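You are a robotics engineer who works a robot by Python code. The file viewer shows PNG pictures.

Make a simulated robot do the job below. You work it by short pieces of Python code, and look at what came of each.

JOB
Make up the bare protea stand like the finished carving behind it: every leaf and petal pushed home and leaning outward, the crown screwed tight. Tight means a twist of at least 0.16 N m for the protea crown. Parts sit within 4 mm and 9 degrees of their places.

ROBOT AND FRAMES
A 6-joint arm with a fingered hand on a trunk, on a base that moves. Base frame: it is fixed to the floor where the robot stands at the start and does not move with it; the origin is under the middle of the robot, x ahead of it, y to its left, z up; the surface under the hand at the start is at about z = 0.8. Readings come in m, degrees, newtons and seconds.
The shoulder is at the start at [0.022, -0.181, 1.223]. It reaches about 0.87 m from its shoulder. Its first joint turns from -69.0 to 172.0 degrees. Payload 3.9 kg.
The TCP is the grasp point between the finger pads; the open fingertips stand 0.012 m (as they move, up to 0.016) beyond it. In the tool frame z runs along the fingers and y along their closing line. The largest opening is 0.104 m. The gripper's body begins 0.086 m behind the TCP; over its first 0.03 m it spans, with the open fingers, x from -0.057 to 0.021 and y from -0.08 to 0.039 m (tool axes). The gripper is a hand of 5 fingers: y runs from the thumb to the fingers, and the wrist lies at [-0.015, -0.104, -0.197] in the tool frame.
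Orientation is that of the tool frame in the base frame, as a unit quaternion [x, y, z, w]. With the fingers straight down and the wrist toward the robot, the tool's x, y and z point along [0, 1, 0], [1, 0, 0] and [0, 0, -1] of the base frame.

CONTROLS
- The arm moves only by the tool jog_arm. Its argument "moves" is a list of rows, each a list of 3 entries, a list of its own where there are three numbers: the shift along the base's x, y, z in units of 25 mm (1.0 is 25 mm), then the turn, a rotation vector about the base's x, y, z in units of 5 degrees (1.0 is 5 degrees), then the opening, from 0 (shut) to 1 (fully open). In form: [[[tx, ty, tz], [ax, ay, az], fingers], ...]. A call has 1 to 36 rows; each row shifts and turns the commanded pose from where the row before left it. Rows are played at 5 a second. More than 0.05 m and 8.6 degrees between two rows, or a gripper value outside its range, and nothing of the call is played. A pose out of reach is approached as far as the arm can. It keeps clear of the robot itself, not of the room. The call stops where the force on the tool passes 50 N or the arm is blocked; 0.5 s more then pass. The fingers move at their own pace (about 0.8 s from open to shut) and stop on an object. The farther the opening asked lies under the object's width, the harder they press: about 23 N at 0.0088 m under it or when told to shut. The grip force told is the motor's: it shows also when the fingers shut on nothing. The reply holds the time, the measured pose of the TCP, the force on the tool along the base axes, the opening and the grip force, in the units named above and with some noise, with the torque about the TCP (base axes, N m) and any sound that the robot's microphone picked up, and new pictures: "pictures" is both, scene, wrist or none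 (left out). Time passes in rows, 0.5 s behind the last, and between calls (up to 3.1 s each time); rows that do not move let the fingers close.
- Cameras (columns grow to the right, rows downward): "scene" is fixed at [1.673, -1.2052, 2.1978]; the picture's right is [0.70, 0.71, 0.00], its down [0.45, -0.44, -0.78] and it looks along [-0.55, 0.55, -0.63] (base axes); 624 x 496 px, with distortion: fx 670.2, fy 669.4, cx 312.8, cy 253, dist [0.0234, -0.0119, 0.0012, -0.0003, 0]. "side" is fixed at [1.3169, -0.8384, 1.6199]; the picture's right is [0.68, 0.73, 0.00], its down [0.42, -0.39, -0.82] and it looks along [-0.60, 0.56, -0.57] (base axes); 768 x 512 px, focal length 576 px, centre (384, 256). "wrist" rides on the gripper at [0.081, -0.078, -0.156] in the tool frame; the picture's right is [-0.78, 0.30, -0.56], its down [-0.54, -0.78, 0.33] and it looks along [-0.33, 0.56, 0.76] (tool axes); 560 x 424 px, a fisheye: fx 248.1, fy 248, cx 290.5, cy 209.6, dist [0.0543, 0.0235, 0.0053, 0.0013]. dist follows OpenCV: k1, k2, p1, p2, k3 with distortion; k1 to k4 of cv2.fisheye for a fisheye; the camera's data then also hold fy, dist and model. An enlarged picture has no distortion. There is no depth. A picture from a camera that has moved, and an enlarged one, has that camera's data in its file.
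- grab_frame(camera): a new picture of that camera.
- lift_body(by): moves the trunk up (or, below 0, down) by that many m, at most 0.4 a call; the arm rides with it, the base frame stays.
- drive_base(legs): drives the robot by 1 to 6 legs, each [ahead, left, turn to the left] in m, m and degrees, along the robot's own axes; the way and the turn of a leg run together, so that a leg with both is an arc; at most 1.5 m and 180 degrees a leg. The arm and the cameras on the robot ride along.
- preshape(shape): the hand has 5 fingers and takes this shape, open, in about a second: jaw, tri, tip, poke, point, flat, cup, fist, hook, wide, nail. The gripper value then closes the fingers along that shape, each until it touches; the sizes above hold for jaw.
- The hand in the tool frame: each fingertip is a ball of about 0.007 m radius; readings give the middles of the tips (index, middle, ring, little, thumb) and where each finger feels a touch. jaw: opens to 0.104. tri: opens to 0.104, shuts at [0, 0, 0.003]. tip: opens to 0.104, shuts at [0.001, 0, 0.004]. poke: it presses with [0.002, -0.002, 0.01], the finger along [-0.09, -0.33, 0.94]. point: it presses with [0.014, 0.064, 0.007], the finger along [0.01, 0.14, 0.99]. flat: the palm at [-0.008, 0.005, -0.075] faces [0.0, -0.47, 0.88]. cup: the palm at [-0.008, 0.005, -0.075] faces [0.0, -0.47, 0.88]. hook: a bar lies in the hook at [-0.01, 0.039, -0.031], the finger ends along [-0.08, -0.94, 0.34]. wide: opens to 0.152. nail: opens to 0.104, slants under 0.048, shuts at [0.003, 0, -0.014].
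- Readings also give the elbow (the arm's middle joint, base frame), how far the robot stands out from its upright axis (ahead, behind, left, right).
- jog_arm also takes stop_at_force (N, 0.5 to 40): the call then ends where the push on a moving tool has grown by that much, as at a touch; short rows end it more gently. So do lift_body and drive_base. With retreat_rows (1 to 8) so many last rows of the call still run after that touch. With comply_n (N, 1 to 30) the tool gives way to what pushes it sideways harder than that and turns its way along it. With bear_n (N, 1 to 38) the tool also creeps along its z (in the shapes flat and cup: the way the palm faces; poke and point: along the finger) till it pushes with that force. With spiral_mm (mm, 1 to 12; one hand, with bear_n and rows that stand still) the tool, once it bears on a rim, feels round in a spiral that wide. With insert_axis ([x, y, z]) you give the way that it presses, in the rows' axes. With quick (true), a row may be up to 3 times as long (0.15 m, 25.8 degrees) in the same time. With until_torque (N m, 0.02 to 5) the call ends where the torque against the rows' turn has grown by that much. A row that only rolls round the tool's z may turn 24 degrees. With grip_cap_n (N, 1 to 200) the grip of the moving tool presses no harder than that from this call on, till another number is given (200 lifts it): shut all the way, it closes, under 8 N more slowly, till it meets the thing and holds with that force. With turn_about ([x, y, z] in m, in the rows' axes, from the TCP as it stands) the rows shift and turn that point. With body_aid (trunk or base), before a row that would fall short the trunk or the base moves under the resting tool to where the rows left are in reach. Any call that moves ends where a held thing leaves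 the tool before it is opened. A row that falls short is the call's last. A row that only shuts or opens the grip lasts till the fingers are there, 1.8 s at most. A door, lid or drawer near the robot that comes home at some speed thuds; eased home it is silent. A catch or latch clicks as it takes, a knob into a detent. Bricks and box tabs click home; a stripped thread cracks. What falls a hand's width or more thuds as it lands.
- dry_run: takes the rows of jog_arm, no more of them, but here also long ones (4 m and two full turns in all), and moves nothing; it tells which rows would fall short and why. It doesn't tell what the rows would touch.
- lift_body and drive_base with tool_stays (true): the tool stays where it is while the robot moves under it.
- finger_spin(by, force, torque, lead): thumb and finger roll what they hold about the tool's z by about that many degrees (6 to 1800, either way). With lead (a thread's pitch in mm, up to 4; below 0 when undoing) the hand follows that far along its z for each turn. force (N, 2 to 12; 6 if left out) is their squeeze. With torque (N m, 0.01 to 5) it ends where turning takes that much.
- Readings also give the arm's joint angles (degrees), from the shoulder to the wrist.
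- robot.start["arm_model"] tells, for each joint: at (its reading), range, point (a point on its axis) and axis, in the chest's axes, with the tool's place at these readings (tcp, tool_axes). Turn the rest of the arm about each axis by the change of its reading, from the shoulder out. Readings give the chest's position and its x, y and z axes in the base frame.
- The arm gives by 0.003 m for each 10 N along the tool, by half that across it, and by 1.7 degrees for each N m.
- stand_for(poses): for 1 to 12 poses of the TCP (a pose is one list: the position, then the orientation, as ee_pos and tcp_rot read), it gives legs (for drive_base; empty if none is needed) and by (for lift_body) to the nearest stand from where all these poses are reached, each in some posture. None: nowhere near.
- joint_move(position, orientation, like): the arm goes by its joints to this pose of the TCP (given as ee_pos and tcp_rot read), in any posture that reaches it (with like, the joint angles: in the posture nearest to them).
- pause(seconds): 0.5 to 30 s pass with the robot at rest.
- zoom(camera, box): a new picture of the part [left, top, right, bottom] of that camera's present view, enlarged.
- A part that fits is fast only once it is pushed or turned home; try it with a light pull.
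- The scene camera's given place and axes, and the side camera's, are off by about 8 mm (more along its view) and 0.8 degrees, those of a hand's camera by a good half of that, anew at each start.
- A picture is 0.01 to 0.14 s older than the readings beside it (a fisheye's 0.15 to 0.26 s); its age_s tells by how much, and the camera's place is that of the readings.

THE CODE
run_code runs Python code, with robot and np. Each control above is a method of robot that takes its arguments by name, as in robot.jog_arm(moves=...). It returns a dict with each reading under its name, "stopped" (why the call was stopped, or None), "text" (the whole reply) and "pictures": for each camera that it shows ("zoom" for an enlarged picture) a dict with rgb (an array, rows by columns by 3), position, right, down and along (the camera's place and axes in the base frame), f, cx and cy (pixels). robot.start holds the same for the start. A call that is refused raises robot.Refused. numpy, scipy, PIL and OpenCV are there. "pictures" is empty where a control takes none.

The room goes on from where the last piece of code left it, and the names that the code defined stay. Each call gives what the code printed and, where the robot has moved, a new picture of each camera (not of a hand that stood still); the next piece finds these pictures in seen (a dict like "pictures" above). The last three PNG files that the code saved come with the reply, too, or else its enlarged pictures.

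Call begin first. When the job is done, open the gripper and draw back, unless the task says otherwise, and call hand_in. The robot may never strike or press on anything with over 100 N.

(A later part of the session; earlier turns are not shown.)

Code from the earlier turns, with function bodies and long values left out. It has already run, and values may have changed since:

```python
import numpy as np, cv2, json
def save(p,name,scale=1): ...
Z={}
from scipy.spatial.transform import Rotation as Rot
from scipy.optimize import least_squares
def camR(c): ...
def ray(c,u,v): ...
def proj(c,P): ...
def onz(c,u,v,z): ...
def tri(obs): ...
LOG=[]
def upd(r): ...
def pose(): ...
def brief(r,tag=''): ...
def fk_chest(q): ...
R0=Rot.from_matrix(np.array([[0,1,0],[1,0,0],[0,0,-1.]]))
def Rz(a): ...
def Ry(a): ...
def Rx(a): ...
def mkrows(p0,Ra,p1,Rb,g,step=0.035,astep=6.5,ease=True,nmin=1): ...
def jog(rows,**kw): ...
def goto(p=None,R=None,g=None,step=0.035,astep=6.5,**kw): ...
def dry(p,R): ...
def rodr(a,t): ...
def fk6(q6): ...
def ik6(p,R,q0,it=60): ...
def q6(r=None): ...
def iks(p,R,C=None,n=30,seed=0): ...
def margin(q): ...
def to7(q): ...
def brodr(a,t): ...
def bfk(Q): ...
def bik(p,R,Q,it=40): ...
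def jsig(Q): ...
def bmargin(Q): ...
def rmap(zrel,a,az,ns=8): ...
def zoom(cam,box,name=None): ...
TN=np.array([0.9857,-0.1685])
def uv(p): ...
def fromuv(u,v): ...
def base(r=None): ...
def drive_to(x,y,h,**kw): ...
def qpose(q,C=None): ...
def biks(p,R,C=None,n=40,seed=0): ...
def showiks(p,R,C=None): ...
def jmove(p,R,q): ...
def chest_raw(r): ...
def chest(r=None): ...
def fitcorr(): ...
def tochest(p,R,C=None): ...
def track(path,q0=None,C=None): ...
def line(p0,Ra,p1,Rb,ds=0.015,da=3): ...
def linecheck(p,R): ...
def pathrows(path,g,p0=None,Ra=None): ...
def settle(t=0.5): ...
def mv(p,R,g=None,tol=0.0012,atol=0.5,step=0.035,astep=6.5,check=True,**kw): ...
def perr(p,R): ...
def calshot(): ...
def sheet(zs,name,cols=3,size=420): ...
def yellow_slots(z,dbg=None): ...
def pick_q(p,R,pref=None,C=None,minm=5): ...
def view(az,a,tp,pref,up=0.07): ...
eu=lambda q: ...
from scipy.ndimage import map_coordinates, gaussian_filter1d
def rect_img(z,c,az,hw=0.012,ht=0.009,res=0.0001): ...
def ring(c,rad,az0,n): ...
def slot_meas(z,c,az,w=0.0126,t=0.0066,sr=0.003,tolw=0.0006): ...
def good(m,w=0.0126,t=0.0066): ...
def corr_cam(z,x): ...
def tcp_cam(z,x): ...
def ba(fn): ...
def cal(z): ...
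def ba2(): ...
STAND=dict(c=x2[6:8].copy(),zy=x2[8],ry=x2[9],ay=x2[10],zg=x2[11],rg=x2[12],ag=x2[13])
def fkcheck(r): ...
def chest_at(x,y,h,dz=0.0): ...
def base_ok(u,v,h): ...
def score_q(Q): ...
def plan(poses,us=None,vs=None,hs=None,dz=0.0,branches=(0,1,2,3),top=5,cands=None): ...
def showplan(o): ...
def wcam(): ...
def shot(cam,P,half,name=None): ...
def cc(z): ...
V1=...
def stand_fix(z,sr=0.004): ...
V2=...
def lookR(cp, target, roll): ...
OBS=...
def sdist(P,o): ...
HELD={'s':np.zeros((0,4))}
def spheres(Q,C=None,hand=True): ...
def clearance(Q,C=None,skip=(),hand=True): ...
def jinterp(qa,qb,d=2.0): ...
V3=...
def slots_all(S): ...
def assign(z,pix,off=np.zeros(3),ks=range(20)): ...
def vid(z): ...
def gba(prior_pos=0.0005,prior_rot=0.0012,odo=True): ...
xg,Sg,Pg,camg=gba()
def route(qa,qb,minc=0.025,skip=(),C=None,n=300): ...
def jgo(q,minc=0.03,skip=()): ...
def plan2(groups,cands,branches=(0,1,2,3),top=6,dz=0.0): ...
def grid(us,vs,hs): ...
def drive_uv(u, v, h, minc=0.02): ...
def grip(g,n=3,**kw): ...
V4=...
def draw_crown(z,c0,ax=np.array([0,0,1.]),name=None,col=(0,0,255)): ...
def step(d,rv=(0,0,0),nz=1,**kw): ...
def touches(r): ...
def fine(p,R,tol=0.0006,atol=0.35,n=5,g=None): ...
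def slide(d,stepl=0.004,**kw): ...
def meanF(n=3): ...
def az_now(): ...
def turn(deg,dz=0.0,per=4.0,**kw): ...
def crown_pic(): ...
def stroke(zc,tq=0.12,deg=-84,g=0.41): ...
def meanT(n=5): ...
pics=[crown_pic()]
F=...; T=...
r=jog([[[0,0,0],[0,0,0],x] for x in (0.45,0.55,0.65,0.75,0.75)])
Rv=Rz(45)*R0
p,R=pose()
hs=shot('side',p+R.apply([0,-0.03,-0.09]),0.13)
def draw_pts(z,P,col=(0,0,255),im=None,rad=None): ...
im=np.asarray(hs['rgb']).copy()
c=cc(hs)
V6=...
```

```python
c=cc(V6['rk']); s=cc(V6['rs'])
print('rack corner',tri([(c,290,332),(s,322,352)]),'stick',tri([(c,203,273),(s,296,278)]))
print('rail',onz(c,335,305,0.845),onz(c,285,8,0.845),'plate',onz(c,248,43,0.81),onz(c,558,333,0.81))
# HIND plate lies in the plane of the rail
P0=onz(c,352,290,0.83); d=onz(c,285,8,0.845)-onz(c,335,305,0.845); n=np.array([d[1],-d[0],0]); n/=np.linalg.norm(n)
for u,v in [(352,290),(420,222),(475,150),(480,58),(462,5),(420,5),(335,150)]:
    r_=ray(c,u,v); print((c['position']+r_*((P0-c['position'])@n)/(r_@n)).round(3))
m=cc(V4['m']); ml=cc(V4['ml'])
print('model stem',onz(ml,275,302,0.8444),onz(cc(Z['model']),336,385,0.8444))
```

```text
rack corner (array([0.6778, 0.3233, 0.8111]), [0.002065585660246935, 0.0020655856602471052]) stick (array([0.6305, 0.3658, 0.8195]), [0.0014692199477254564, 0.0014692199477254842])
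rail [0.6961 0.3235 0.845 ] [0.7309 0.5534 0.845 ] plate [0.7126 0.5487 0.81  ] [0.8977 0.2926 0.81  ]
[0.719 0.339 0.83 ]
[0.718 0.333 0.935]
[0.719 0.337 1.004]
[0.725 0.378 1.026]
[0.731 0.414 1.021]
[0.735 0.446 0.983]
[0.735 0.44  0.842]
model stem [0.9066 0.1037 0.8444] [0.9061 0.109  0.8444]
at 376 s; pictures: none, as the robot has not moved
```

```python
from scipy.spatial import cKDTree
SK=np.array([0,0.06,0.14,0.25,0.38,0.52,0.66,0.8,0.91,1.0])
def blade(x,n=41):
    # x: L, th0, th1, cup, 10 half widths ; returns centre line, tangent angle, half width
    s=np.linspace(0,1,n); th=np.radians(x[1]+x[2]*s); ds=x[0]/(n-1); tm=(th[1:]+th[:-1])/2
    C=np.c_[np.r_[0,np.cumsum(np.sin(tm)*ds)],np.zeros(n),0.003+np.r_[0,np.cumsum(np.cos(tm)*ds)]]
    return C,th,np.interp(s,SK,x[4:14])
def blade_mesh(x,n=41,m=12,h=0.0022):
    C,th,w=blade(x,n); N=np.c_[np.cos(th),np.zeros(n),-np.sin(th)]; a=np.linspace(0,2*np.pi,m,endpoint=False)
    hh=h*np.clip((1-np.linspace(0,1,n))*6+0.3,0,1)
    off=hh[:,None]*np.sin(a)[None]-x[3]*(w[:,None]*np.cos(a)[None])**2
    return C[:,None]+w[:,None,None]*np.cos(a)[None,:,None]*np.array([0,1,0.])+off[:,:,None]*N[:,None]
def colmask(z,kind):
    im=cv2.GaussianBlur(np.asarray(z['rgb']),(0,0),0.8).astype(np.float32)+1; r_,g_,b_=im[...,0],im[...,1],im[...,2]
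    if kind=='leaf': return (g_>r_*1.03)&(g_>b_*1.15)
    if kind=='red': return (g_<r_*0.45)&(b_>g_*0.85)&(r_>50)
    return (g_<r_*0.72)&(b_>g_*0.88)&(r_>90)
def model_sil(c,M,S=4):
    px=proj(c,M.reshape(-1,3)).reshape(M.shape[0],M.shape[1],2); return px
def sdf_model(px,pts):
    # signed distance of image points to the union of the hulls of neighbouring rings
    best=np.full(len(pts),1e9)
    for i in range(0,len(px)-1):
        q=np.r_[px[i],px[i+1]]; H=q[cv2.convexHull(q.astype(np.float32),returnPoints=False)[:,0]]
        e=np.roll(H,-1,0)-H; L=np.maximum((e*e).sum(1),1e-12); d=pts[:,None]-H[None]
        t=np.clip((d*e).sum(2)/L,0,1); dist=np.linalg.norm(d-t[...,None]*e,axis=2).min(1)
        cr=(e[None,:,0]*d[...,1]-e[None,:,1]*d[...,0])/np.sqrt(L); ins=(cr.min(1)>0)
        if i==0: allq=[]
        best=np.minimum(best,np.where(ins,0,dist))
    return best
def sil_edge(px):
    # outline of the model as a dense point list with outward normals
    lo=px.reshape(-1,2).min(0)-3; sc=2.0; q=(px-lo)*sc; W,H=(q.reshape(-1,2).max(0)+8).astype(int); im=np.zeros((H,W),np.uint8)
    for i in range(len(px)-1): cv2.fillConvexPoly(im,cv2.convexHull(np.round(np.r_[q[i],q[i+1]]*16).astype(np.int32)),1,8,4)
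    sd=cv2.distanceTransform(1-im,cv2.DIST_L2,5)-cv2.distanceTransform(im,cv2.DIST_L2,5); sd=cv2.GaussianBlur(sd,(0,0),2)
    f=q.reshape(-1,2); d=map_coordinates(sd,[f[:,1],f[:,0]],order=1); gy,gx=np.gradient(sd)
    g=np.c_[map_coordinates(gx,[f[:,1],f[:,0]],order=1),map_coordinates(gy,[f[:,1],f[:,0]],order=1)]; g/=np.maximum(np.linalg.norm(g,axis=1,keepdims=True),1e-6)
    return np.where(d>-1.6)[0],g
def edge_match(z,mask,px,rng,smin=0.25):
    idx,g=sil_edge(px); f=px.reshape(-1,2); idx=idx[idx//px.shape[1]>=smin*(len(px)-1)]; t=np.arange(-rng,rng+.01,0.5); mf=cv2.GaussianBlur(mask.astype(np.float32),(0,0),0.7); out=[]
    H,W=mask.shape
    for i in idx:
        q=f[i]+t[:,None]*g[i]
        if q.min()<1 or q[:,0].max()>W-2 or q[:,1].max()>H-2: continue
        v=map_coordinates(mf,[q[:,1],q[:,0]],order=1); k=np.where((v[:-1]>=0.5)&(v[1:]<0.5))[0]
        if len(k)==0: continue
        k=k[np.abs(t[k]).argmin()]; tt=t[k]+0.5*(v[k]-0.5)/(v[k]-v[k+1]); out.append((i,*(f[i]+tt*g[i]),*g[i]))
    return np.array(out)
def place(M,o,az): return M.reshape(-1,3)@Rz(az).as_matrix().T+o
AZ1=np.degrees(np.arctan2(*(Pg['c2']-Pg['c1']+Pg['c3']-Pg['c0'])[[1,0]])); AZ2=np.degrees(np.arctan2(*(Pg['d1']-Pg['d0'])[[1,0]]))-90; print(AZ1,AZ2)
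def fit_shape(kind,x0,O,az,obs,iters=(25,14,7,4),name='a.png'):
    # obs: list of (view, part index); O: slot places (free in x, y); each view may shift a little
    views=[]; [views.append(z) for z,k in obs if not any(z is v for v in views)]
    cams=[cc(z) for z in views]; masks=[colmask(z,kind) for z in views]; vi=[[z is v for v in views].index(True) for z,k in obs]
    x=np.r_[x0,np.zeros(2*len(O)),np.zeros(2*len(views))]; nO=len(O)
    def pix(x,j,M):
        k=obs[j][1]; c=cams[vi[j]]; return proj(c,place(M,O[k]+np.r_[x[14+2*k:16+2*k],0],az[k]))+x[14+2*nO+2*vi[j]:16+2*nO+2*vi[j]]
    for rg in iters:
        M=blade_mesh(x); ms=[edge_match(obs[j][0],masks[vi[j]],pix(x,j,M).reshape(*M.shape[:2],2),rg) for j in range(len(obs))]
        def res(x):
            M=blade_mesh(x); o=[((pix(x,j,M)[m[:,0].astype(int)]-m[:,1:3])*m[:,3:5]).sum(1) for j,m in enumerate(ms) if len(m)]
            return np.r_[np.concatenate(o),(x[4:14]-x0[4:])/0.002,x[3]/20,x[14:14+2*nO]/0.0003,x[14+2*nO:]/0.6]
        s=least_squares(res,x,x_scale=np.r_[.01,5,5,5,[.002]*10,[.002]*2*nO,[2]*2*len(views)],loss='soft_l1',max_nfev=10); x=s.x
    print(kind,x[:14],'dO',x[14:14+2*nO]*1000,'dpx',x[14+2*nO:],'mad',np.median(np.abs(s.fun)))
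    ims=[np.asarray(z['rgb']).copy() for z in views]; M=blade_mesh(x)
    for j in range(len(obs)):
        px=pix(x,j,M); idx,_=sil_edge(px.reshape(*M.shape[:2],2))
        for u,v in px[idx]: cv2.circle(ims[vi[j]],(int(u*16),int(v*16)),16,(0,255,255),-1,cv2.LINE_AA,4)
    sheet(ims,name,3,560); return x[:14],[O[k]+np.r_[x[14+2*k:16+2*k],0] for k in range(nO)]
l=cc(V2['l']); print('slots',onz(l,145,296,0.828),onz(l,272,445,0.828),onz(cc(Z['leaf']),132,310,0.828),onz(cc(Z['leaf']),380,207,0.828))
print('tip',tri([(l,391,62),(cc(V3['l']),466,412),(cc(Z['leaf']),615,198)]),tri([(l,518,247),(cc(V3['l']),308,532),(cc(Z['leaf']),352,312)]))
```

```text
-10.766788738670988 2.3661836400929985
slots [ 0.7117 -0.1503  0.828 ] [ 0.6967 -0.2288  0.828 ] [ 0.6982 -0.2306  0.828 ] [ 0.7134 -0.1523  0.828 ]
tip (array([ 0.8038, -0.1677,  0.8997]), [0.0009304882643526827, 0.0013616639492241348, 0.0009440972237135013]) (array([ 0.7895, -0.2468,  0.8993]), [0.0008137094399745825, 0.0008837010084392392, 0.00026151968870288415])
at 376 s; pictures: none, as the robot has not moved
```

```python
ZT=0.8262
OL=[np.array([0.7120,-0.1505,ZT]),np.array([0.6970,-0.2292,ZT])]
x0=np.r_[0.118,43,20,0,0.0045,0.0045,0.006,0.011,0.016,0.019,0.020,0.018,0.011,0.001]
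XL,OL=fit_shape('leaf',x0,OL,[AZ1]*2,[(V2['l'],0),(V2['l'],1),(Z['leaf'],0),(Z['leaf'],1),(V3['l'],1),(V1['t1'],0),(V1['t1'],1)],name='a.png')
c=cc(V3['p']); print('pink slots',[onz(c,u,v,0.829) for u,v in [(112,341),(317,346),(483,349)]],[onz(cc(Z['tray1']),u,v,0.829) for u,v in [(235,259),(317,229),(395,200)]])
c=cc(Z['red']); print('red slots',[onz(c,u,v,0.829) for u,v in [(170,333),(321,241),(461,155),(326,481),(479,378),(621,284)]])
```

```text
leaf [ 0.1184 30.1933 44.0598  5.6516  0.0045  0.0045  0.006   0.0127  0.0185  0.0234  0.0244  0.0213  0.0145  0.0016] dO [ 0.1342  0.1262  0.3185 -0.2737] dpx [ 1.2396 -1.5253 -0.3099  5.0084 -0.3076 -0.0958  1.1706 -0.3374] mad 0.4808577742686829
pink slots [array([ 0.4881, -0.219 ,  0.829 ]), array([ 0.5   , -0.1543,  0.829 ]), array([ 0.5116, -0.0888,  0.829 ])] [array([ 0.4941, -0.2189,  0.829 ]), array([ 0.5059, -0.153 ,  0.829 ]), array([ 0.5171, -0.0871,  0.829 ])]
red slots [array([ 0.5986, -0.5266,  0.829 ]), array([ 0.5961, -0.4608,  0.829 ]), array([ 0.5933, -0.3952,  0.829 ]), array([ 0.6932, -0.5229,  0.829 ]), array([ 0.6903, -0.4569,  0.829 ]), array([ 0.6881, -0.3915,  0.829 ])]
at 376 s; pictures: a.png
```

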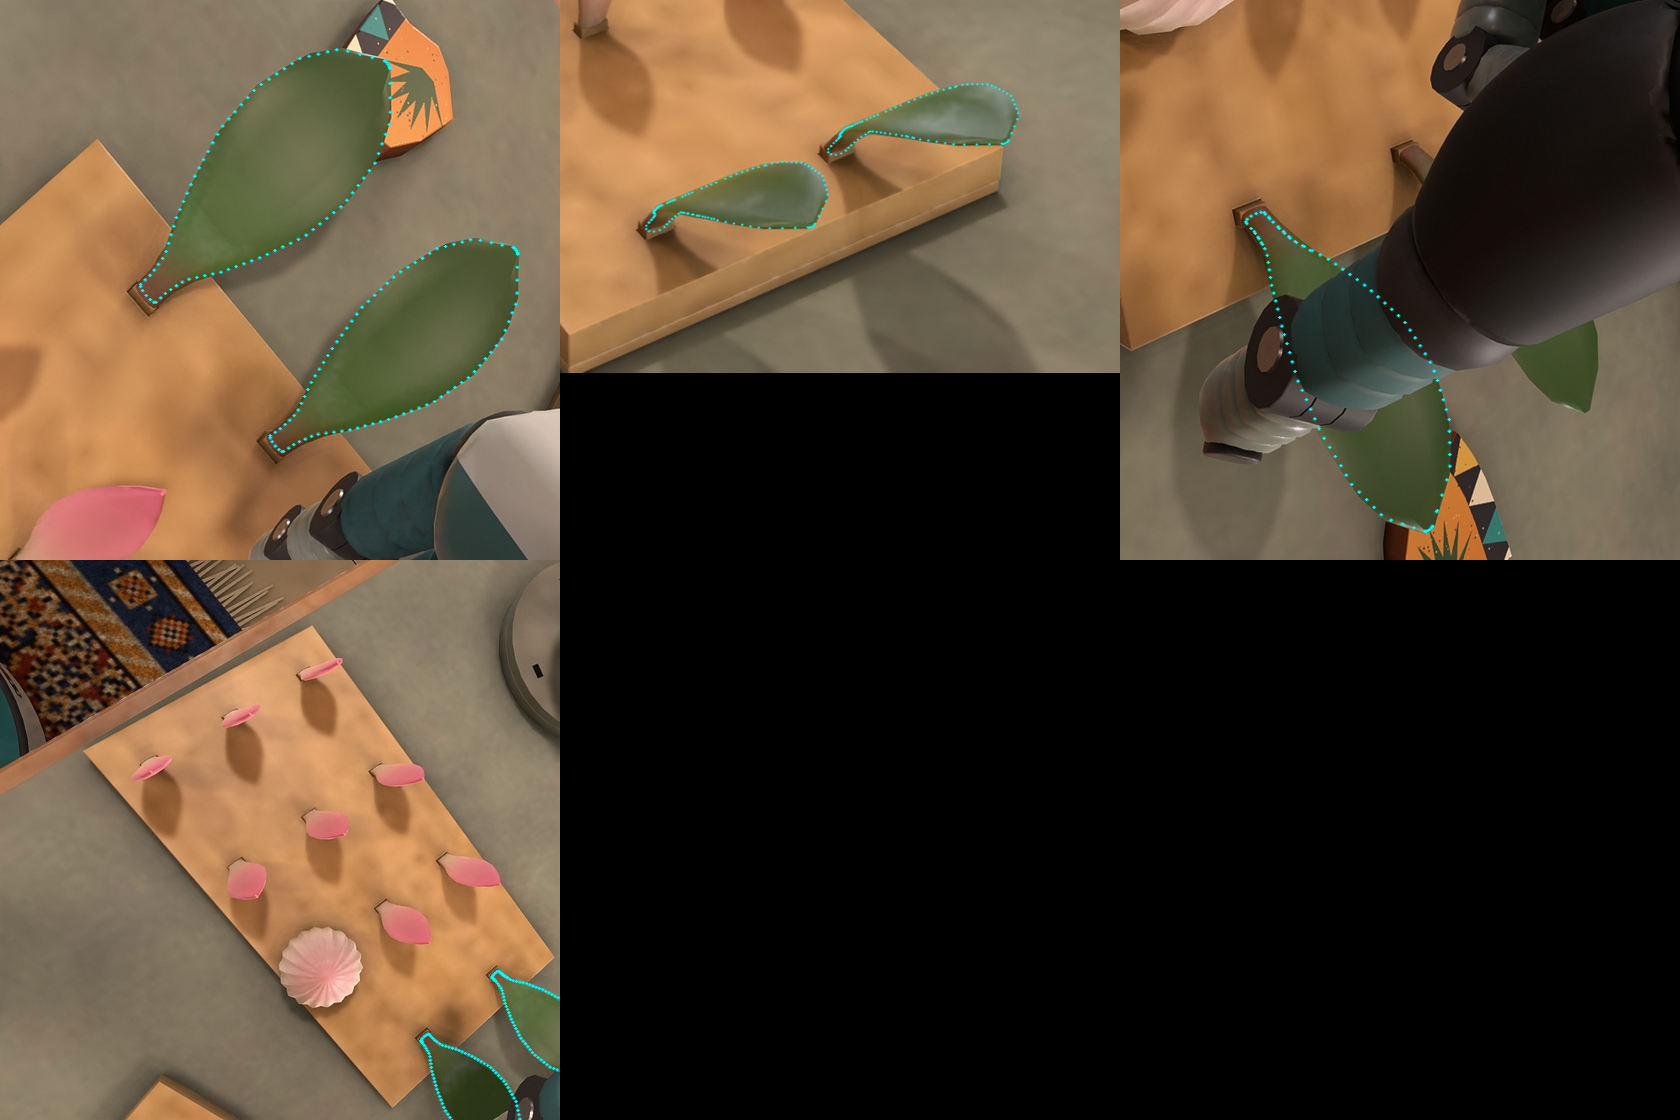

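```python
e1=np.array([np.cos(np.radians(AZ1)),np.sin(np.radians(AZ1)),0]); t1=np.array([-e1[1],e1[0],0])
e2=np.array([np.cos(np.radians(AZ2)),np.sin(np.radians(AZ2)),0]); t2=np.array([-e2[1],e2[0],0])
GI=[(0,0),(0,1),(0,2),(1,0),(1,1),(1,2),(2,1),(2,2)]
OP=[np.array([0.5035,-0.153,ZT])+(i-1)*0.096*e1+(j-1)*0.0665*t1 for i,j in GI]
OR=[np.array([0.689,-0.456,ZT])+(i-1)*0.095*e2+(j-1)*0.0657*t2 for i,j in GI]
x0=np.r_[0.105,10,10,5,0.0045,0.005,0.008,0.012,0.014,0.015,0.014,0.010,0.006,0.001]
XP,OP=fit_shape('pink',x0,OP,[AZ1]*8,[(V3['t1'],k) for k in range(6)]+[(V2['t1'],k) for k in range(7)]+[(Z['tray1'],k) for k in (0,1,2,5,7)]+[(V3['p'],3),(V3['p'],4)],iters=(14,8,4),name='a.png')
x0=np.r_[0.118,25,22,5,0.0045,0.005,0.008,0.013,0.017,0.018,0.017,0.013,0.007,0.001]
XR,OR=fit_shape('red',x0,OR,[AZ2]*8,[(V1['t2'],k) for k in range(7)]+[(V3['t2'],k) for k in (1,2,4)]+[(Z['red'],k) for k in range(6)]+[(Z['tray2'],k) for k in range(8)],iters=(14,8,4),name='b.png')
print(np.array(OP)); print(np.array(OR))
```

```text
pink [  0.1053  20.0841 -13.3138  13.4812   0.0045   0.005    0.008    0.0076   0.0127   0.0142   0.0134   0.01     0.0056   0.0002] dO [-0.6153 -1.0888 -0.9354 -0.8143 -1.0007 -0.7889 -1.15   -0.9791 -1.4208 -0.1129 -1.8044 -0.7131 -1.9198 -0.0038 -2.9039 -1.046 ] dpx [ -0.5122  -6.2404  -3.2601  -0.5006   3.4502  -0.0656  -0.2709 -11.9315] mad 0.6425954076890926
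red [ 0.1153 23.2603 29.4277  4.4585  0.0045  0.005   0.008   0.0116  0.0181  0.0199  0.0187  0.0138  0.0076  0.0008] dO [ 0.484  -0.2671  0.0863 -0.4867  0.2558 -0.5359 -0.0917 -0.2804 -0.35   -0.3132 -0.1821 -0.6514 -0.3826 -1.3763 -0.4834 -0.4879] dpx [ 0.5905 -5.4863 -3.668  -4.0547 -2.1271  9.0648 -2.4229  4.7915] mad 0.43871705927923244
[[ 0.3962 -0.2015  0.8262]
 [ 0.4083 -0.1359  0.8262]
 [ 0.4206 -0.0705  0.8262]
 [ 0.4899 -0.2193  0.8262]
 [ 0.5021 -0.1531  0.8262]
 [ 0.5141 -0.0884  0.8262]
 [ 0.5959 -0.1709  0.8262]
 [ 0.6073 -0.1067  0.8262]]
[[ 0.5973 -0.5258  0.8262]
 [ 0.5942 -0.4604  0.8262]
 [ 0.5916 -0.3948  0.8262]
 [ 0.6916 -0.5219  0.8262]
 [ 0.6887 -0.4563  0.8262]
 [ 0.6861 -0.391   0.8262]
 [ 0.7835 -0.4535  0.8262]
 [ 0.7807 -0.3869  0.8262]]
at 376 s; pictures: a.png, b.png
```

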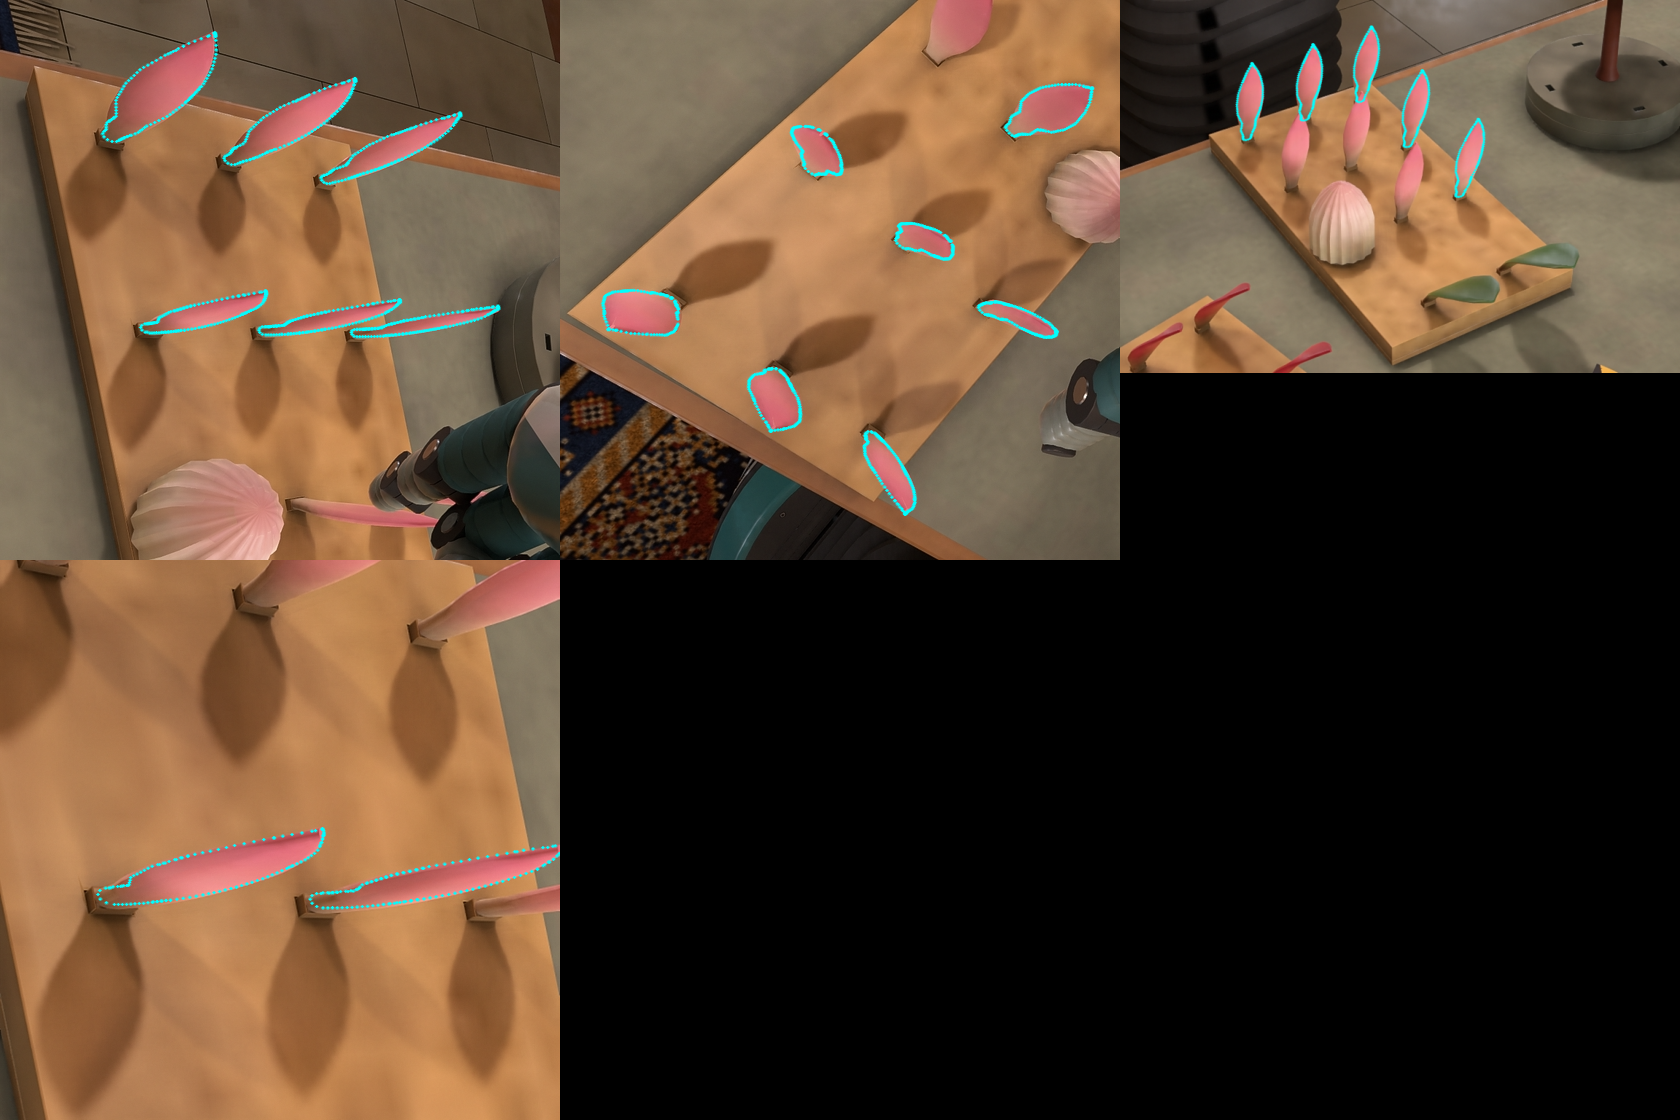

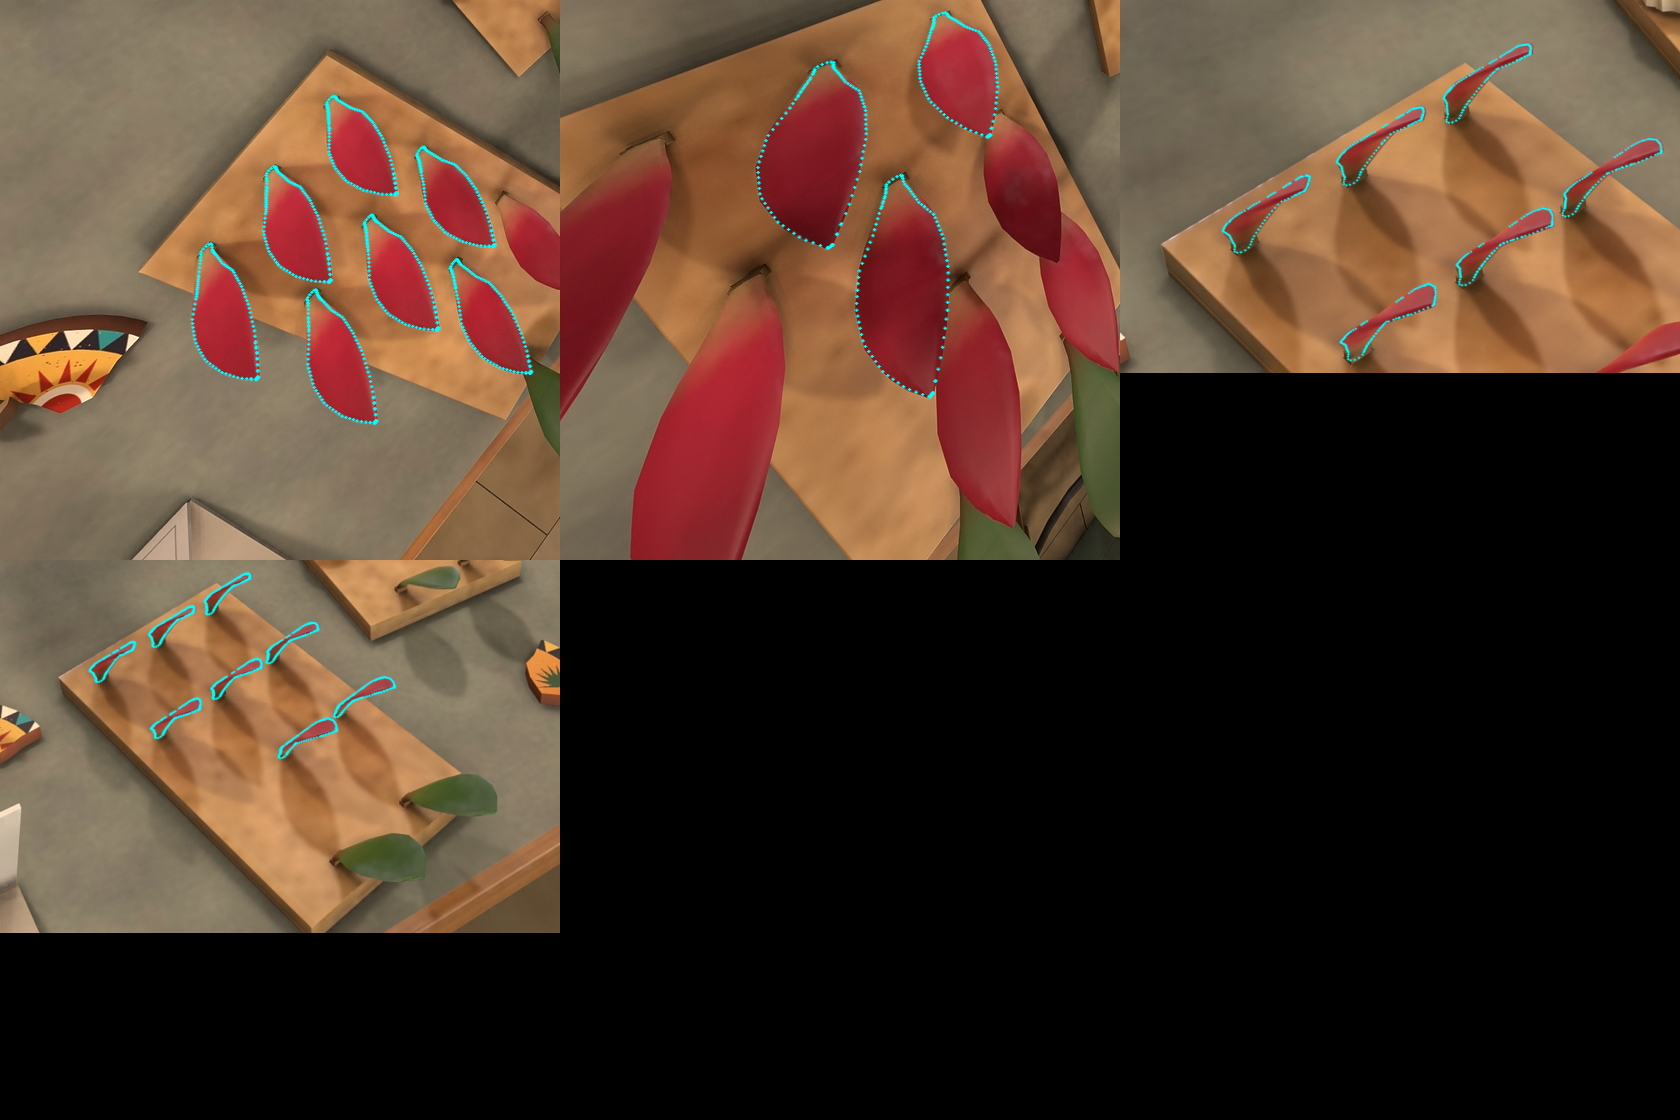

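```python
XP[4:8]=[0.0045,0.005,0.007,0.0105]
SH={'leaf':XL,'pink':XP,'red':XR}
c=cc(Z['tray2']); print([onz(c,u,v,0.829) for u,v in [(461,410),(557,330),(392,265),(467,209)]], [onz(cc(V2['t2']),u,v,0.829) for u,v in [(197,213),(277,290)]])
OL=OL[:2]+[np.array([0.8915,-0.4095,ZT]),np.array([0.8948,-0.4895,ZT])]
def grasp_T(kind,s,phi=0.0,dth=0.0):
    # tool pose in the part's frame
    C,th,w=blade(SH[kind],101); i=int(round(s*100)); R=Ry(np.degrees(th[i])+dth)*R0*Rot.from_euler('y',phi,degrees=True)
    return C[i]-R.apply([0,0,0.0035]),R
def tool_at(o,az,G,dz=0.0,back=0.0):
    R=Rz(az)*G[1]; return np.asarray(o)+Rz(az).apply(G[0])+[0,0,dz]-R.apply([0,0,back]),R
for phi in (-30,30):
    p,R=grasp_T('leaf',0.55,phi); print(phi,p,p+R.apply([-0.015,-0.104,-0.197]))
def SL(k,S=None): return slots_all(S or STAND)[k]
for k in range(16,20): print(k,SL(k))
for phi in (0,20,40,60,80):
    G=grasp_T('leaf',0.55,phi)
    for i in (2,3):
        p,R=tool_at(OL[i],AZ2,G)
        r=robot.stand_for(poses=[[*map(float,p),*map(float,R.as_quat())]]); print(phi,i,r['text'])
```

```text
[array([ 0.8962, -0.4903,  0.829 ]), array([ 0.8934, -0.4098,  0.829 ]), array([ 0.7862, -0.4539,  0.829 ]), array([ 0.7832, -0.3876,  0.829 ])] [array([ 0.8934, -0.4068,  0.829 ]), array([ 0.8993, -0.4876,  0.829 ])]
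-30 [0.046  0.0018 0.0526] [0.1303 0.0873 0.2408]
30 [ 0.046  -0.0018  0.0526] [ 0.1181 -0.1132  0.232 ]
16 (array([0.6433, 0.1196, 0.8444]), np.float64(-20.947325051093205))
17 (array([0.6042, 0.2073, 0.8444]), np.float64(69.0526749489068))
18 (array([0.5165, 0.1682, 0.8444]), np.float64(159.0526749489068))
19 (array([0.5556, 0.0805, 0.8444]), np.float64(249.0526749489068))
0 2 legs: [[1.2, -0.825, 0.0], [0.0, 0.0, -30.0]]
by: -0.2
0 3 legs: [[1.125, -0.9, 0.0], [0.0, 0.0, -30.0]]
by: -0.2
20 2 legs: [[1.125, -0.9, 0.0], [0.0, 0.0, -30.0]]
by: -0.2
20 3 legs: [[1.05, -0.975, 0.0], [0.0, 0.0, -30.0]]
by: -0.2
40 2 legs: [[1.125, -0.9, 0.0], [0.0, 0.0, -30.0]]
by: -0.2
40 3 legs: [[1.05, -0.975, 0.0], [0.0, 0.0, -30.0]]
by: -0.2
60 2 legs: [[0.825, -1.125, 0.0], [0.0, 0.0, -60.0]]
by: -0.4
60 3 legs: [[0.825, -1.2, 0.0], [0.0, 0.0, -60.0]]
by: -0.4
80 2 legs: [[-0.225, -0.6, 0.0], [0.0, 0.0, 30.0]]
by: -0.3
80 3 legs: [[-0.3, -0.675, 0.0], [0.0, 0.0, 30.0]]
by: -0.4
at 376 s; pictures: scene, wrist, side
```

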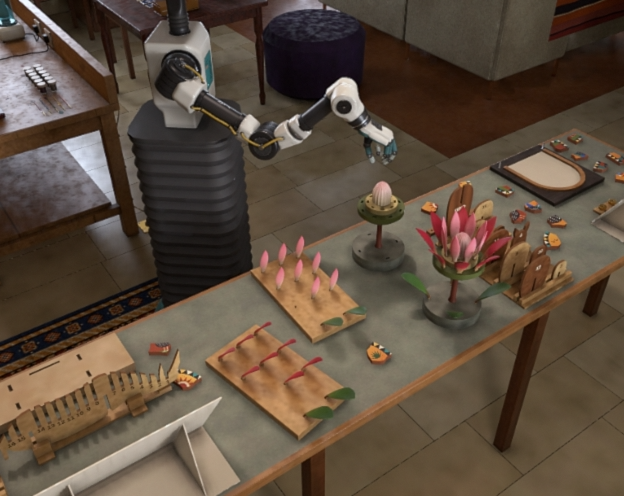

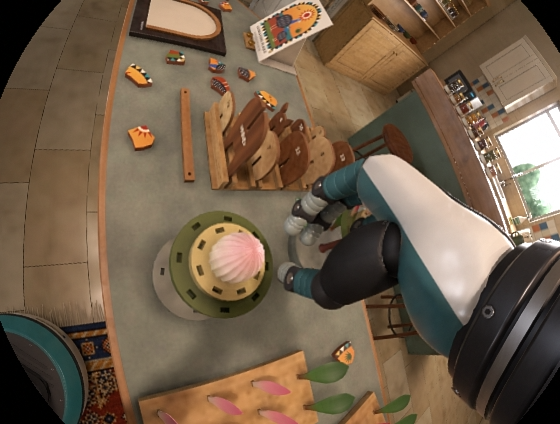

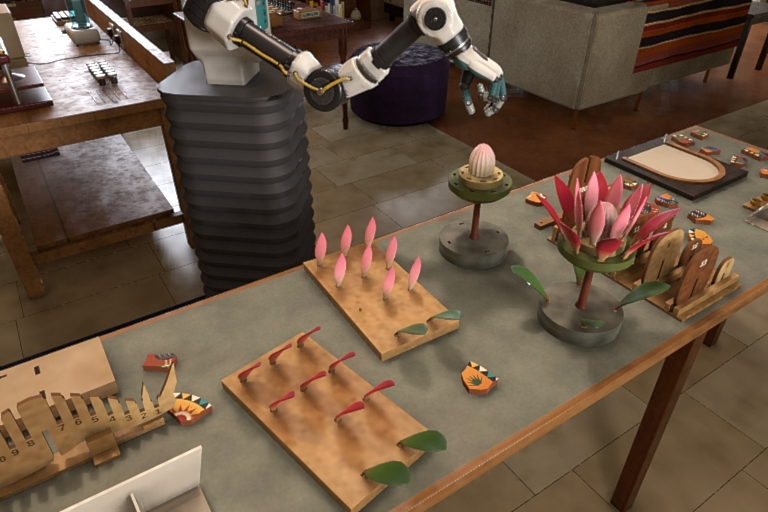

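```python
def seg(a,b,ra,rb,n): return [np.r_[np.array(a)+(np.array(b)-np.array(a))*t,ra+(rb-ra)*t] for t in np.linspace(0,1,n)]
def hand_spheres(gap):
    h=gap/2+0.007; S=[]
    S+=seg([0,-0.033,-0.095],[0,-0.030-0.4*h,-0.058],0.015,0.012,3)+seg([0,-0.030-0.4*h,-0.058],[0,-0.012-0.85*h,-0.021],0.011,0.009,4)[1:]+seg([0,-0.012-0.85*h,-0.021],[0,-h,0.003],0.009,0.008,3)[1:]
    for x in (0.009,-0.009):
        S+=seg([x,0.032,-0.076],[x,0.035+0.6*h,-0.034],0.01,0.009,4)+seg([x,0.035+0.6*h,-0.034],[x,0.017+0.9*h,-0.008],0.009,0.008,3)[1:]+[np.array([x,h,0.004,0.0075])]
    S+=seg([-0.03,0.031,-0.077],[-0.028,0.026,-0.035],0.01,0.009,4)+seg([-0.028,0.026,-0.035],[-0.026,0.002,-0.04],0.009,0.008,3)[1:]+[np.array([-0.025,-0.007,-0.058,0.0075])]
    S+=seg([-0.048,0.025,-0.08],[-0.043,0.018,-0.043],0.01,0.009,3)+seg([-0.043,0.018,-0.043],[-0.04,-0.003,-0.048],0.009,0.008,3)[1:]+[np.array([-0.036,-0.008,-0.064,0.0075])]
    for x in (-0.04,-0.017,0.006): S+=seg([x,-0.04,-0.118],[x,0.02,-0.09],0.02,0.016,4)
    S+=[np.array([-0.015,-0.06,-0.138,0.04]),np.array([-0.015,-0.08,-0.165,0.043]),np.array([-0.015,-0.104,-0.197,0.058]),np.array([0.085,-0.085,-0.168,0.028]),np.array([0.045,-0.085,-0.165,0.02])]
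    return np.array(S)
HS=hand_spheres(0.04)
def part_spheres(kind,n=15,m=5):
    C,th,w=blade(SH[kind],n); S=[]
    for c_,t_,w_ in zip(C,th,w):
        N=np.array([np.cos(t_),0,-np.sin(t_)]); k=max(1,int(np.ceil(w_/0.005)))
        for y in (np.linspace(-w_+0.002,w_-0.002,2*k-1) if k>1 else [0]): S.append(np.r_[c_+[0,y,0]-SH[kind][3]*y*y*N,0.0035])
    return np.array(S)
PS={k:part_spheres(k) for k in SH}
PARTS={}
for i,o in enumerate(OL): PARTS['L%d'%i]=['leaf',o,AZ1 if i<2 else AZ2]
for i,o in enumerate(OP): PARTS['P%d'%i]=['pink',o,AZ1]
for i,o in enumerate(OR): PARTS['R%d'%i]=['red',o,AZ2]
MC=np.array([0.906,0.106]); sc=STAND['c']
OBS={'sbase':('c',sc,0.087,0.845),'stem':('c',sc,0.012,0.95),'bowl':('k',sc,0.078,1.0043),'disc':('c2',sc,0.0555,1.0213,1.0),'crown':('c2',sc,0.030,1.075,1.02),'crown2':('c2',sc,0.018,1.094,1.02),
 'model':('c2',MC,0.14,1.128,0.98),'modelb':('c',MC,0.165,0.92),'models':('c',MC,0.08,1.0),
 'rack':('b',[0.675,0.29],[1.12,0.56],0.85),'hind':('b',[0.712,0.33],[0.74,0.56],1.03),'rack2':('b',[0.74,0.30],[1.12,0.56],0.99),'stick':('b',[0.61,0.345],[0.68,0.62],0.822),
 't1':('b',[0.36,-0.29],[0.755,-0.03],0.8265),'t2':('b',[0.56,-0.56],[0.935,-0.35],0.8265),'toy':('b',[0.82,-0.25],[0.92,-0.15],0.825),'dino':('b',[0.2,-1.6],[1.1,-0.64],1.0),'toy2':('b',[0.38,-0.68],[0.62,-0.58],0.9),'table':('t',)}
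def sdist(P,o):
    if o[0]=='t':
        dxy=0.377-P[...,:2]@TN; dz=P[...,2]-0.806
    elif o[0] in('c','c2','k'):
        rr=np.hypot(P[...,0]-o[1][0],P[...,1]-o[1][1]); dxy=rr-o[2]; dz=P[...,2]-o[3]
        if o[0]=='c2': dz=np.maximum(dz,o[4]-P[...,2])
        if o[0]=='k': dz=np.maximum(dz,((0.982-P[...,2])*0.068+(rr-0.078)*0.045)/0.0815)
    else:
        d=np.maximum(np.array(o[1])-P[...,:2],P[...,:2]-np.array(o[2])); dxy=np.linalg.norm(np.maximum(d,0),axis=-1)+np.minimum(d.max(-1),0); dz=P[...,2]-o[3]
    return np.hypot(np.maximum(dxy,0),np.maximum(dz,0))+np.minimum(np.maximum(dxy,dz),0)
TREES={}
def part_tree(n):
    k,o,az=PARTS[n]; key=(n,tuple(o),az)
    if key not in TREES: TREES[key]=cKDTree(place(PS[k][:,:3],o,az))
    return TREES[key]
def clear_S(S,rad,skip=(),full=False):
    out=[(float((sdist(S,o)-rad).min()),k) for k,o in OBS.items() if k not in skip]
    F=S.reshape(-1,3); rr=np.broadcast_to(rad,S.shape[:-1]).ravel()
    for n in PARTS:
        if n in skip or PARTS[n][1] is None: continue
        near=np.linalg.norm(F-PARTS[n][1]-[0,0,0.05],axis=1)<0.2+rr
        if near.any(): out.append((float((part_tree(n).query(F[near])[0]-rr[near]).min()-0.0035),n))
    out.sort(); return [(round(a,4),b) for a,b in out[:3]] if full else out[0]
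def spheres(Q,C=None,hand=True):
    Cp,Cr=C or chest(); p,R,P,A=bfk(np.atleast_2d(Q)); H=np.r_[HS,HELD['s']]
    S=p[:,None]+np.einsum('nij,kj->nki',R,H[:,:3]); rad=list(H[:,3]); el=P[:,2]; sh=P[:,1]; w=P[:,4]-0.06*A[:,4]
    ex=[sh+(el-sh)*t for t in(0.5,0.75,1)]+[el+(w-el)*t for t in(0.25,0.5,0.75,1)]; rad+=[0.045,0.055,0.07,0.055,0.04,0.04,0.05]
    return Cp+np.concatenate([S,np.stack(ex,1)],1)@Cr.T,np.array(rad)
def clearance(Q,C=None,skip=(),full=False): return clear_S(*spheres(Q,C),skip,full)
def hand_clear(p,R,gap=0.035,skip=()):
    H=hand_spheres(gap); return clear_S(p+R.apply(H[:,:3]),H[:,3],skip,True)
p_,R_,P_,A_=fk6(np.zeros(6)); print(P_[4]-0.06*A_[4],P_[3])
for s_,phi in ((0.5,0),(0.5,12),(0.58,0),(0.58,10),(0.65,0)):
    G=grasp_T('leaf',s_,phi); H=hand_spheres(0.005); sel=H[:,2]<-0.025
    d=cKDTree(PS['leaf'][:,:3]).query(G[0]+G[1].apply(H[sel,:3]))[0]-H[sel,3]-0.0025
    print(s_,phi,'self',round(d.min(),4))
    for i in (0,1): print('   pick',i,hand_clear(*tool_at(OL[i],AZ1,G),skip=['L%d'%i]),hand_clear(*tool_at(OL[i],AZ1,G,back=0.06),skip=['L%d'%i])[0])
    for k in range(16,20): print('   put',k,hand_clear(*tool_at(*SL(k),G)),hand_clear(*tool_at(*SL(k),G,back=0.06))[0],hand_clear(*tool_at(*SL(k),G,dz=0.03))[0])
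```

```text
[ 0.0349 -0.1898 -0.6393] [ 0.033  -0.1905 -0.4333]
0.5 0 self 0.0001
   pick 0 [(0.0123, 'L1'), (0.0209, 't1'), (0.0244, 'toy')] (0.0369, 'model')
   pick 1 [(0.0177, 't1'), (0.0311, 'toy'), (0.0356, 'table')] (0.0508, 'L0')
   put 16 [(-0.0468, 'model'), (-0.0203, 'modelb'), (0.0364, 'sbase')] (-0.058, 'model') (-0.0468, 'model')
   put 17 [(0.0158, 'hind'), (0.0281, 'rack'), (0.0364, 'sbase')] (-0.0072, 'hind') (0.0168, 'hind')
   put 18 [(0.0364, 'sbase'), (0.0539, 'table'), (0.0541, 'bowl')] (0.0795, 'bowl') (0.0332, 'bowl')
   put 19 [(0.0354, 'P5'), (0.0364, 'sbase'), (0.039, 'P2')] (0.0191, 'P2') (0.0332, 'bowl')
0.5 12 self 0.0046
   pick 0 [(0.0007, 'L1'), (0.0195, 't1'), (0.0252, 'toy')] (0.0287, 'L1')
   pick 1 [(0.0157, 't1'), (0.032, 'toy'), (0.0343, 'table')] (0.035, 'R7')
   put 16 [(-0.0463, 'model'), (-0.0148, 'modelb'), (0.0346, 'sbase')] (-0.0476, 'model') (-0.0463, 'model')
   put 17 [(0.0005, 'hind'), (0.0225, 'rack'), (0.0233, 'rack2')] (-0.0203, 'hind') (0.011, 'hind')
   put 18 [(0.0346, 'sbase'), (0.0526, 'table'), (0.0541, 'bowl')] (0.0794, 'bowl') (0.033, 'bowl')
   put 19 [(0.0346, 'sbase'), (0.0431, 'P2'), (0.0434, 't1')] (0.0151, 'P2') (0.033, 'bowl')
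0.58 0 self 0.0043
   pick 0 [(0.0166, 'L1'), (0.0252, 'toy'), (0.0275, 't1')] (0.0405, 'model')
   pick 1 [(0.0238, 't1'), (0.0293, 'toy'), (0.0392, 'table')] (0.054, 'toy')
   put 16 [(-0.0617, 'model'), (-0.0269, 'modelb'), (0.0388, 'models')] (-0.0697, 'model') (-0.0599, 'model')
   put 17 [(0.008, 'hind'), (0.0278, 'rack'), (0.0341, 'rack2')] (-0.0117, 'hind') (0.0087, 'hind')
   put 18 [(0.0444, 'sbase'), (0.0575, 'table'), (0.0601, 'bowl')] (0.0897, 'bowl') (0.0392, 'bowl')
   put 19 [(0.0293, 'P5'), (0.0297, 'P2'), (0.0426, 't1')] (0.0131, 'P2') (0.0392, 'bowl')
0.58 10 self 0.0077
   pick 0 [(0.0061, 'L1'), (0.0251, 'toy'), (0.0262, 't1')] (0.0406, 'L1')
   pick 1 [(0.022, 't1'), (0.03, 'toy'), (0.0383, 'table')] (0.0384, 'R7')
   put 16 [(-0.0646, 'model'), (-0.0219, 'modelb'), (0.0428, 'sbase')] (-0.0518, 'model') (-0.0551, 'model')
   put 17 [(-0.0101, 'hind'), (0.018, 'rack2'), (0.0235, 'rack')] (-0.0291, 'hind') (0.0003, 'hind')
   put 18 [(0.0428, 'sbase'), (0.0565, 'table'), (0.06, 'bowl')] (0.0896, 'bowl') (0.0392, 'bowl')
   put 19 [(0.0337, 'P2'), (0.0401, 'P5'), (0.0428, 'sbase')] (0.0061, 'P2') (0.0392, 'bowl')
0.65 0 self 0.0089
   pick 0 [(0.0215, 'L1'), (0.0264, 'toy'), (0.0335, 't1')] (0.0452, 'model')
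   pick 1 [(0.0283, 'toy'), (0.0287, 't1'), (0.0421, 'table')] (0.0541, 'toy')
   put 16 [(-0.0739, 'model'), (-0.0264, 'modelb'), (0.0289, 'models')] (-0.0778, 'model') (-0.0628, 'model')
   put 17 [(0.0025, 'hind'), (0.0275, 'rack'), (0.0301, 'rack2')] (-0.0168, 'hind') (0.0032, 'hind')
   put 18 [(0.0513, 'sbase'), (0.0603, 'table'), (0.0653, 'bowl')] (0.0949, 'table') (0.0437, 'bowl')
   put 19 [(0.0217, 'P2'), (0.0247, 'P5'), (0.0432, 't1')] (0.0085, 'P2') (0.033, 'P2')
at 376 s; pictures: none, as the robot has not moved
```

```python
ml=cc(V4['ml']); P=np.array([onz(ml,u,v,0.847) for u,v in [(129,298),(410,300),(257,197)]]); print(P)
zm=cc(Z['model']); P2=np.array([onz(zm,u,v,0.847) for u,v in [(250,374),(423,394),(343,435),(329,332)]]); print(P2,P2.mean(0)); d=P2-P2.mean(0); print(np.degrees(np.arctan2(d[:,1],d[:,0])),np.hypot(d[:,0],d[:,1]))
MC=P2.mean(0)[:2]; am=np.mean(np.degrees(np.arctan2(d[:,1],d[:,0]))%90); print(MC,am)
MS=dict(STAND,c=MC,ab=am,ay=am+22.7,ag=am+45.2)
for k,(o,az) in enumerate(slots_all(MS)): PARTS['M%d'%k]=['pink' if k<8 else 'red' if k<16 else 'leaf',o,az]
for k in('model','modelb','models'): OBS.pop(k,None)
OBS.update(mbase=('c',MC,0.087,0.845),mstem=('c',MC,0.012,0.95),mbowl=('k',MC,0.078,1.0043),mcrown=('c2',MC,0.055,1.094,1.0))
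im=None
for k in range(20):
    kd,o,az=PARTS['M%d'%k]; im=draw_pts(Z['model'],place(blade(SH[kd],12)[0],o,az),im=im,col=(0,255,255))
sheet([im],'a.png',1,1100)
```

```text
[[0.8664 0.1582 0.847 ]
 [0.9469 0.0483 0.847 ]
 [0.9601 0.1455 0.847 ]]
[[0.8516 0.0651 0.847 ]
 [0.9616 0.1487 0.847 ]
 [0.9451 0.0552 0.847 ]
 [0.864  0.1648 0.847 ]] [0.9056 0.1084 0.847 ]
[-141.2394   35.7163  -53.397   126.4236] [0.0692 0.069  0.0663 0.07  ]
[0.9056 0.1084] 36.87584448769296
at 376 s; pictures: a.png
```

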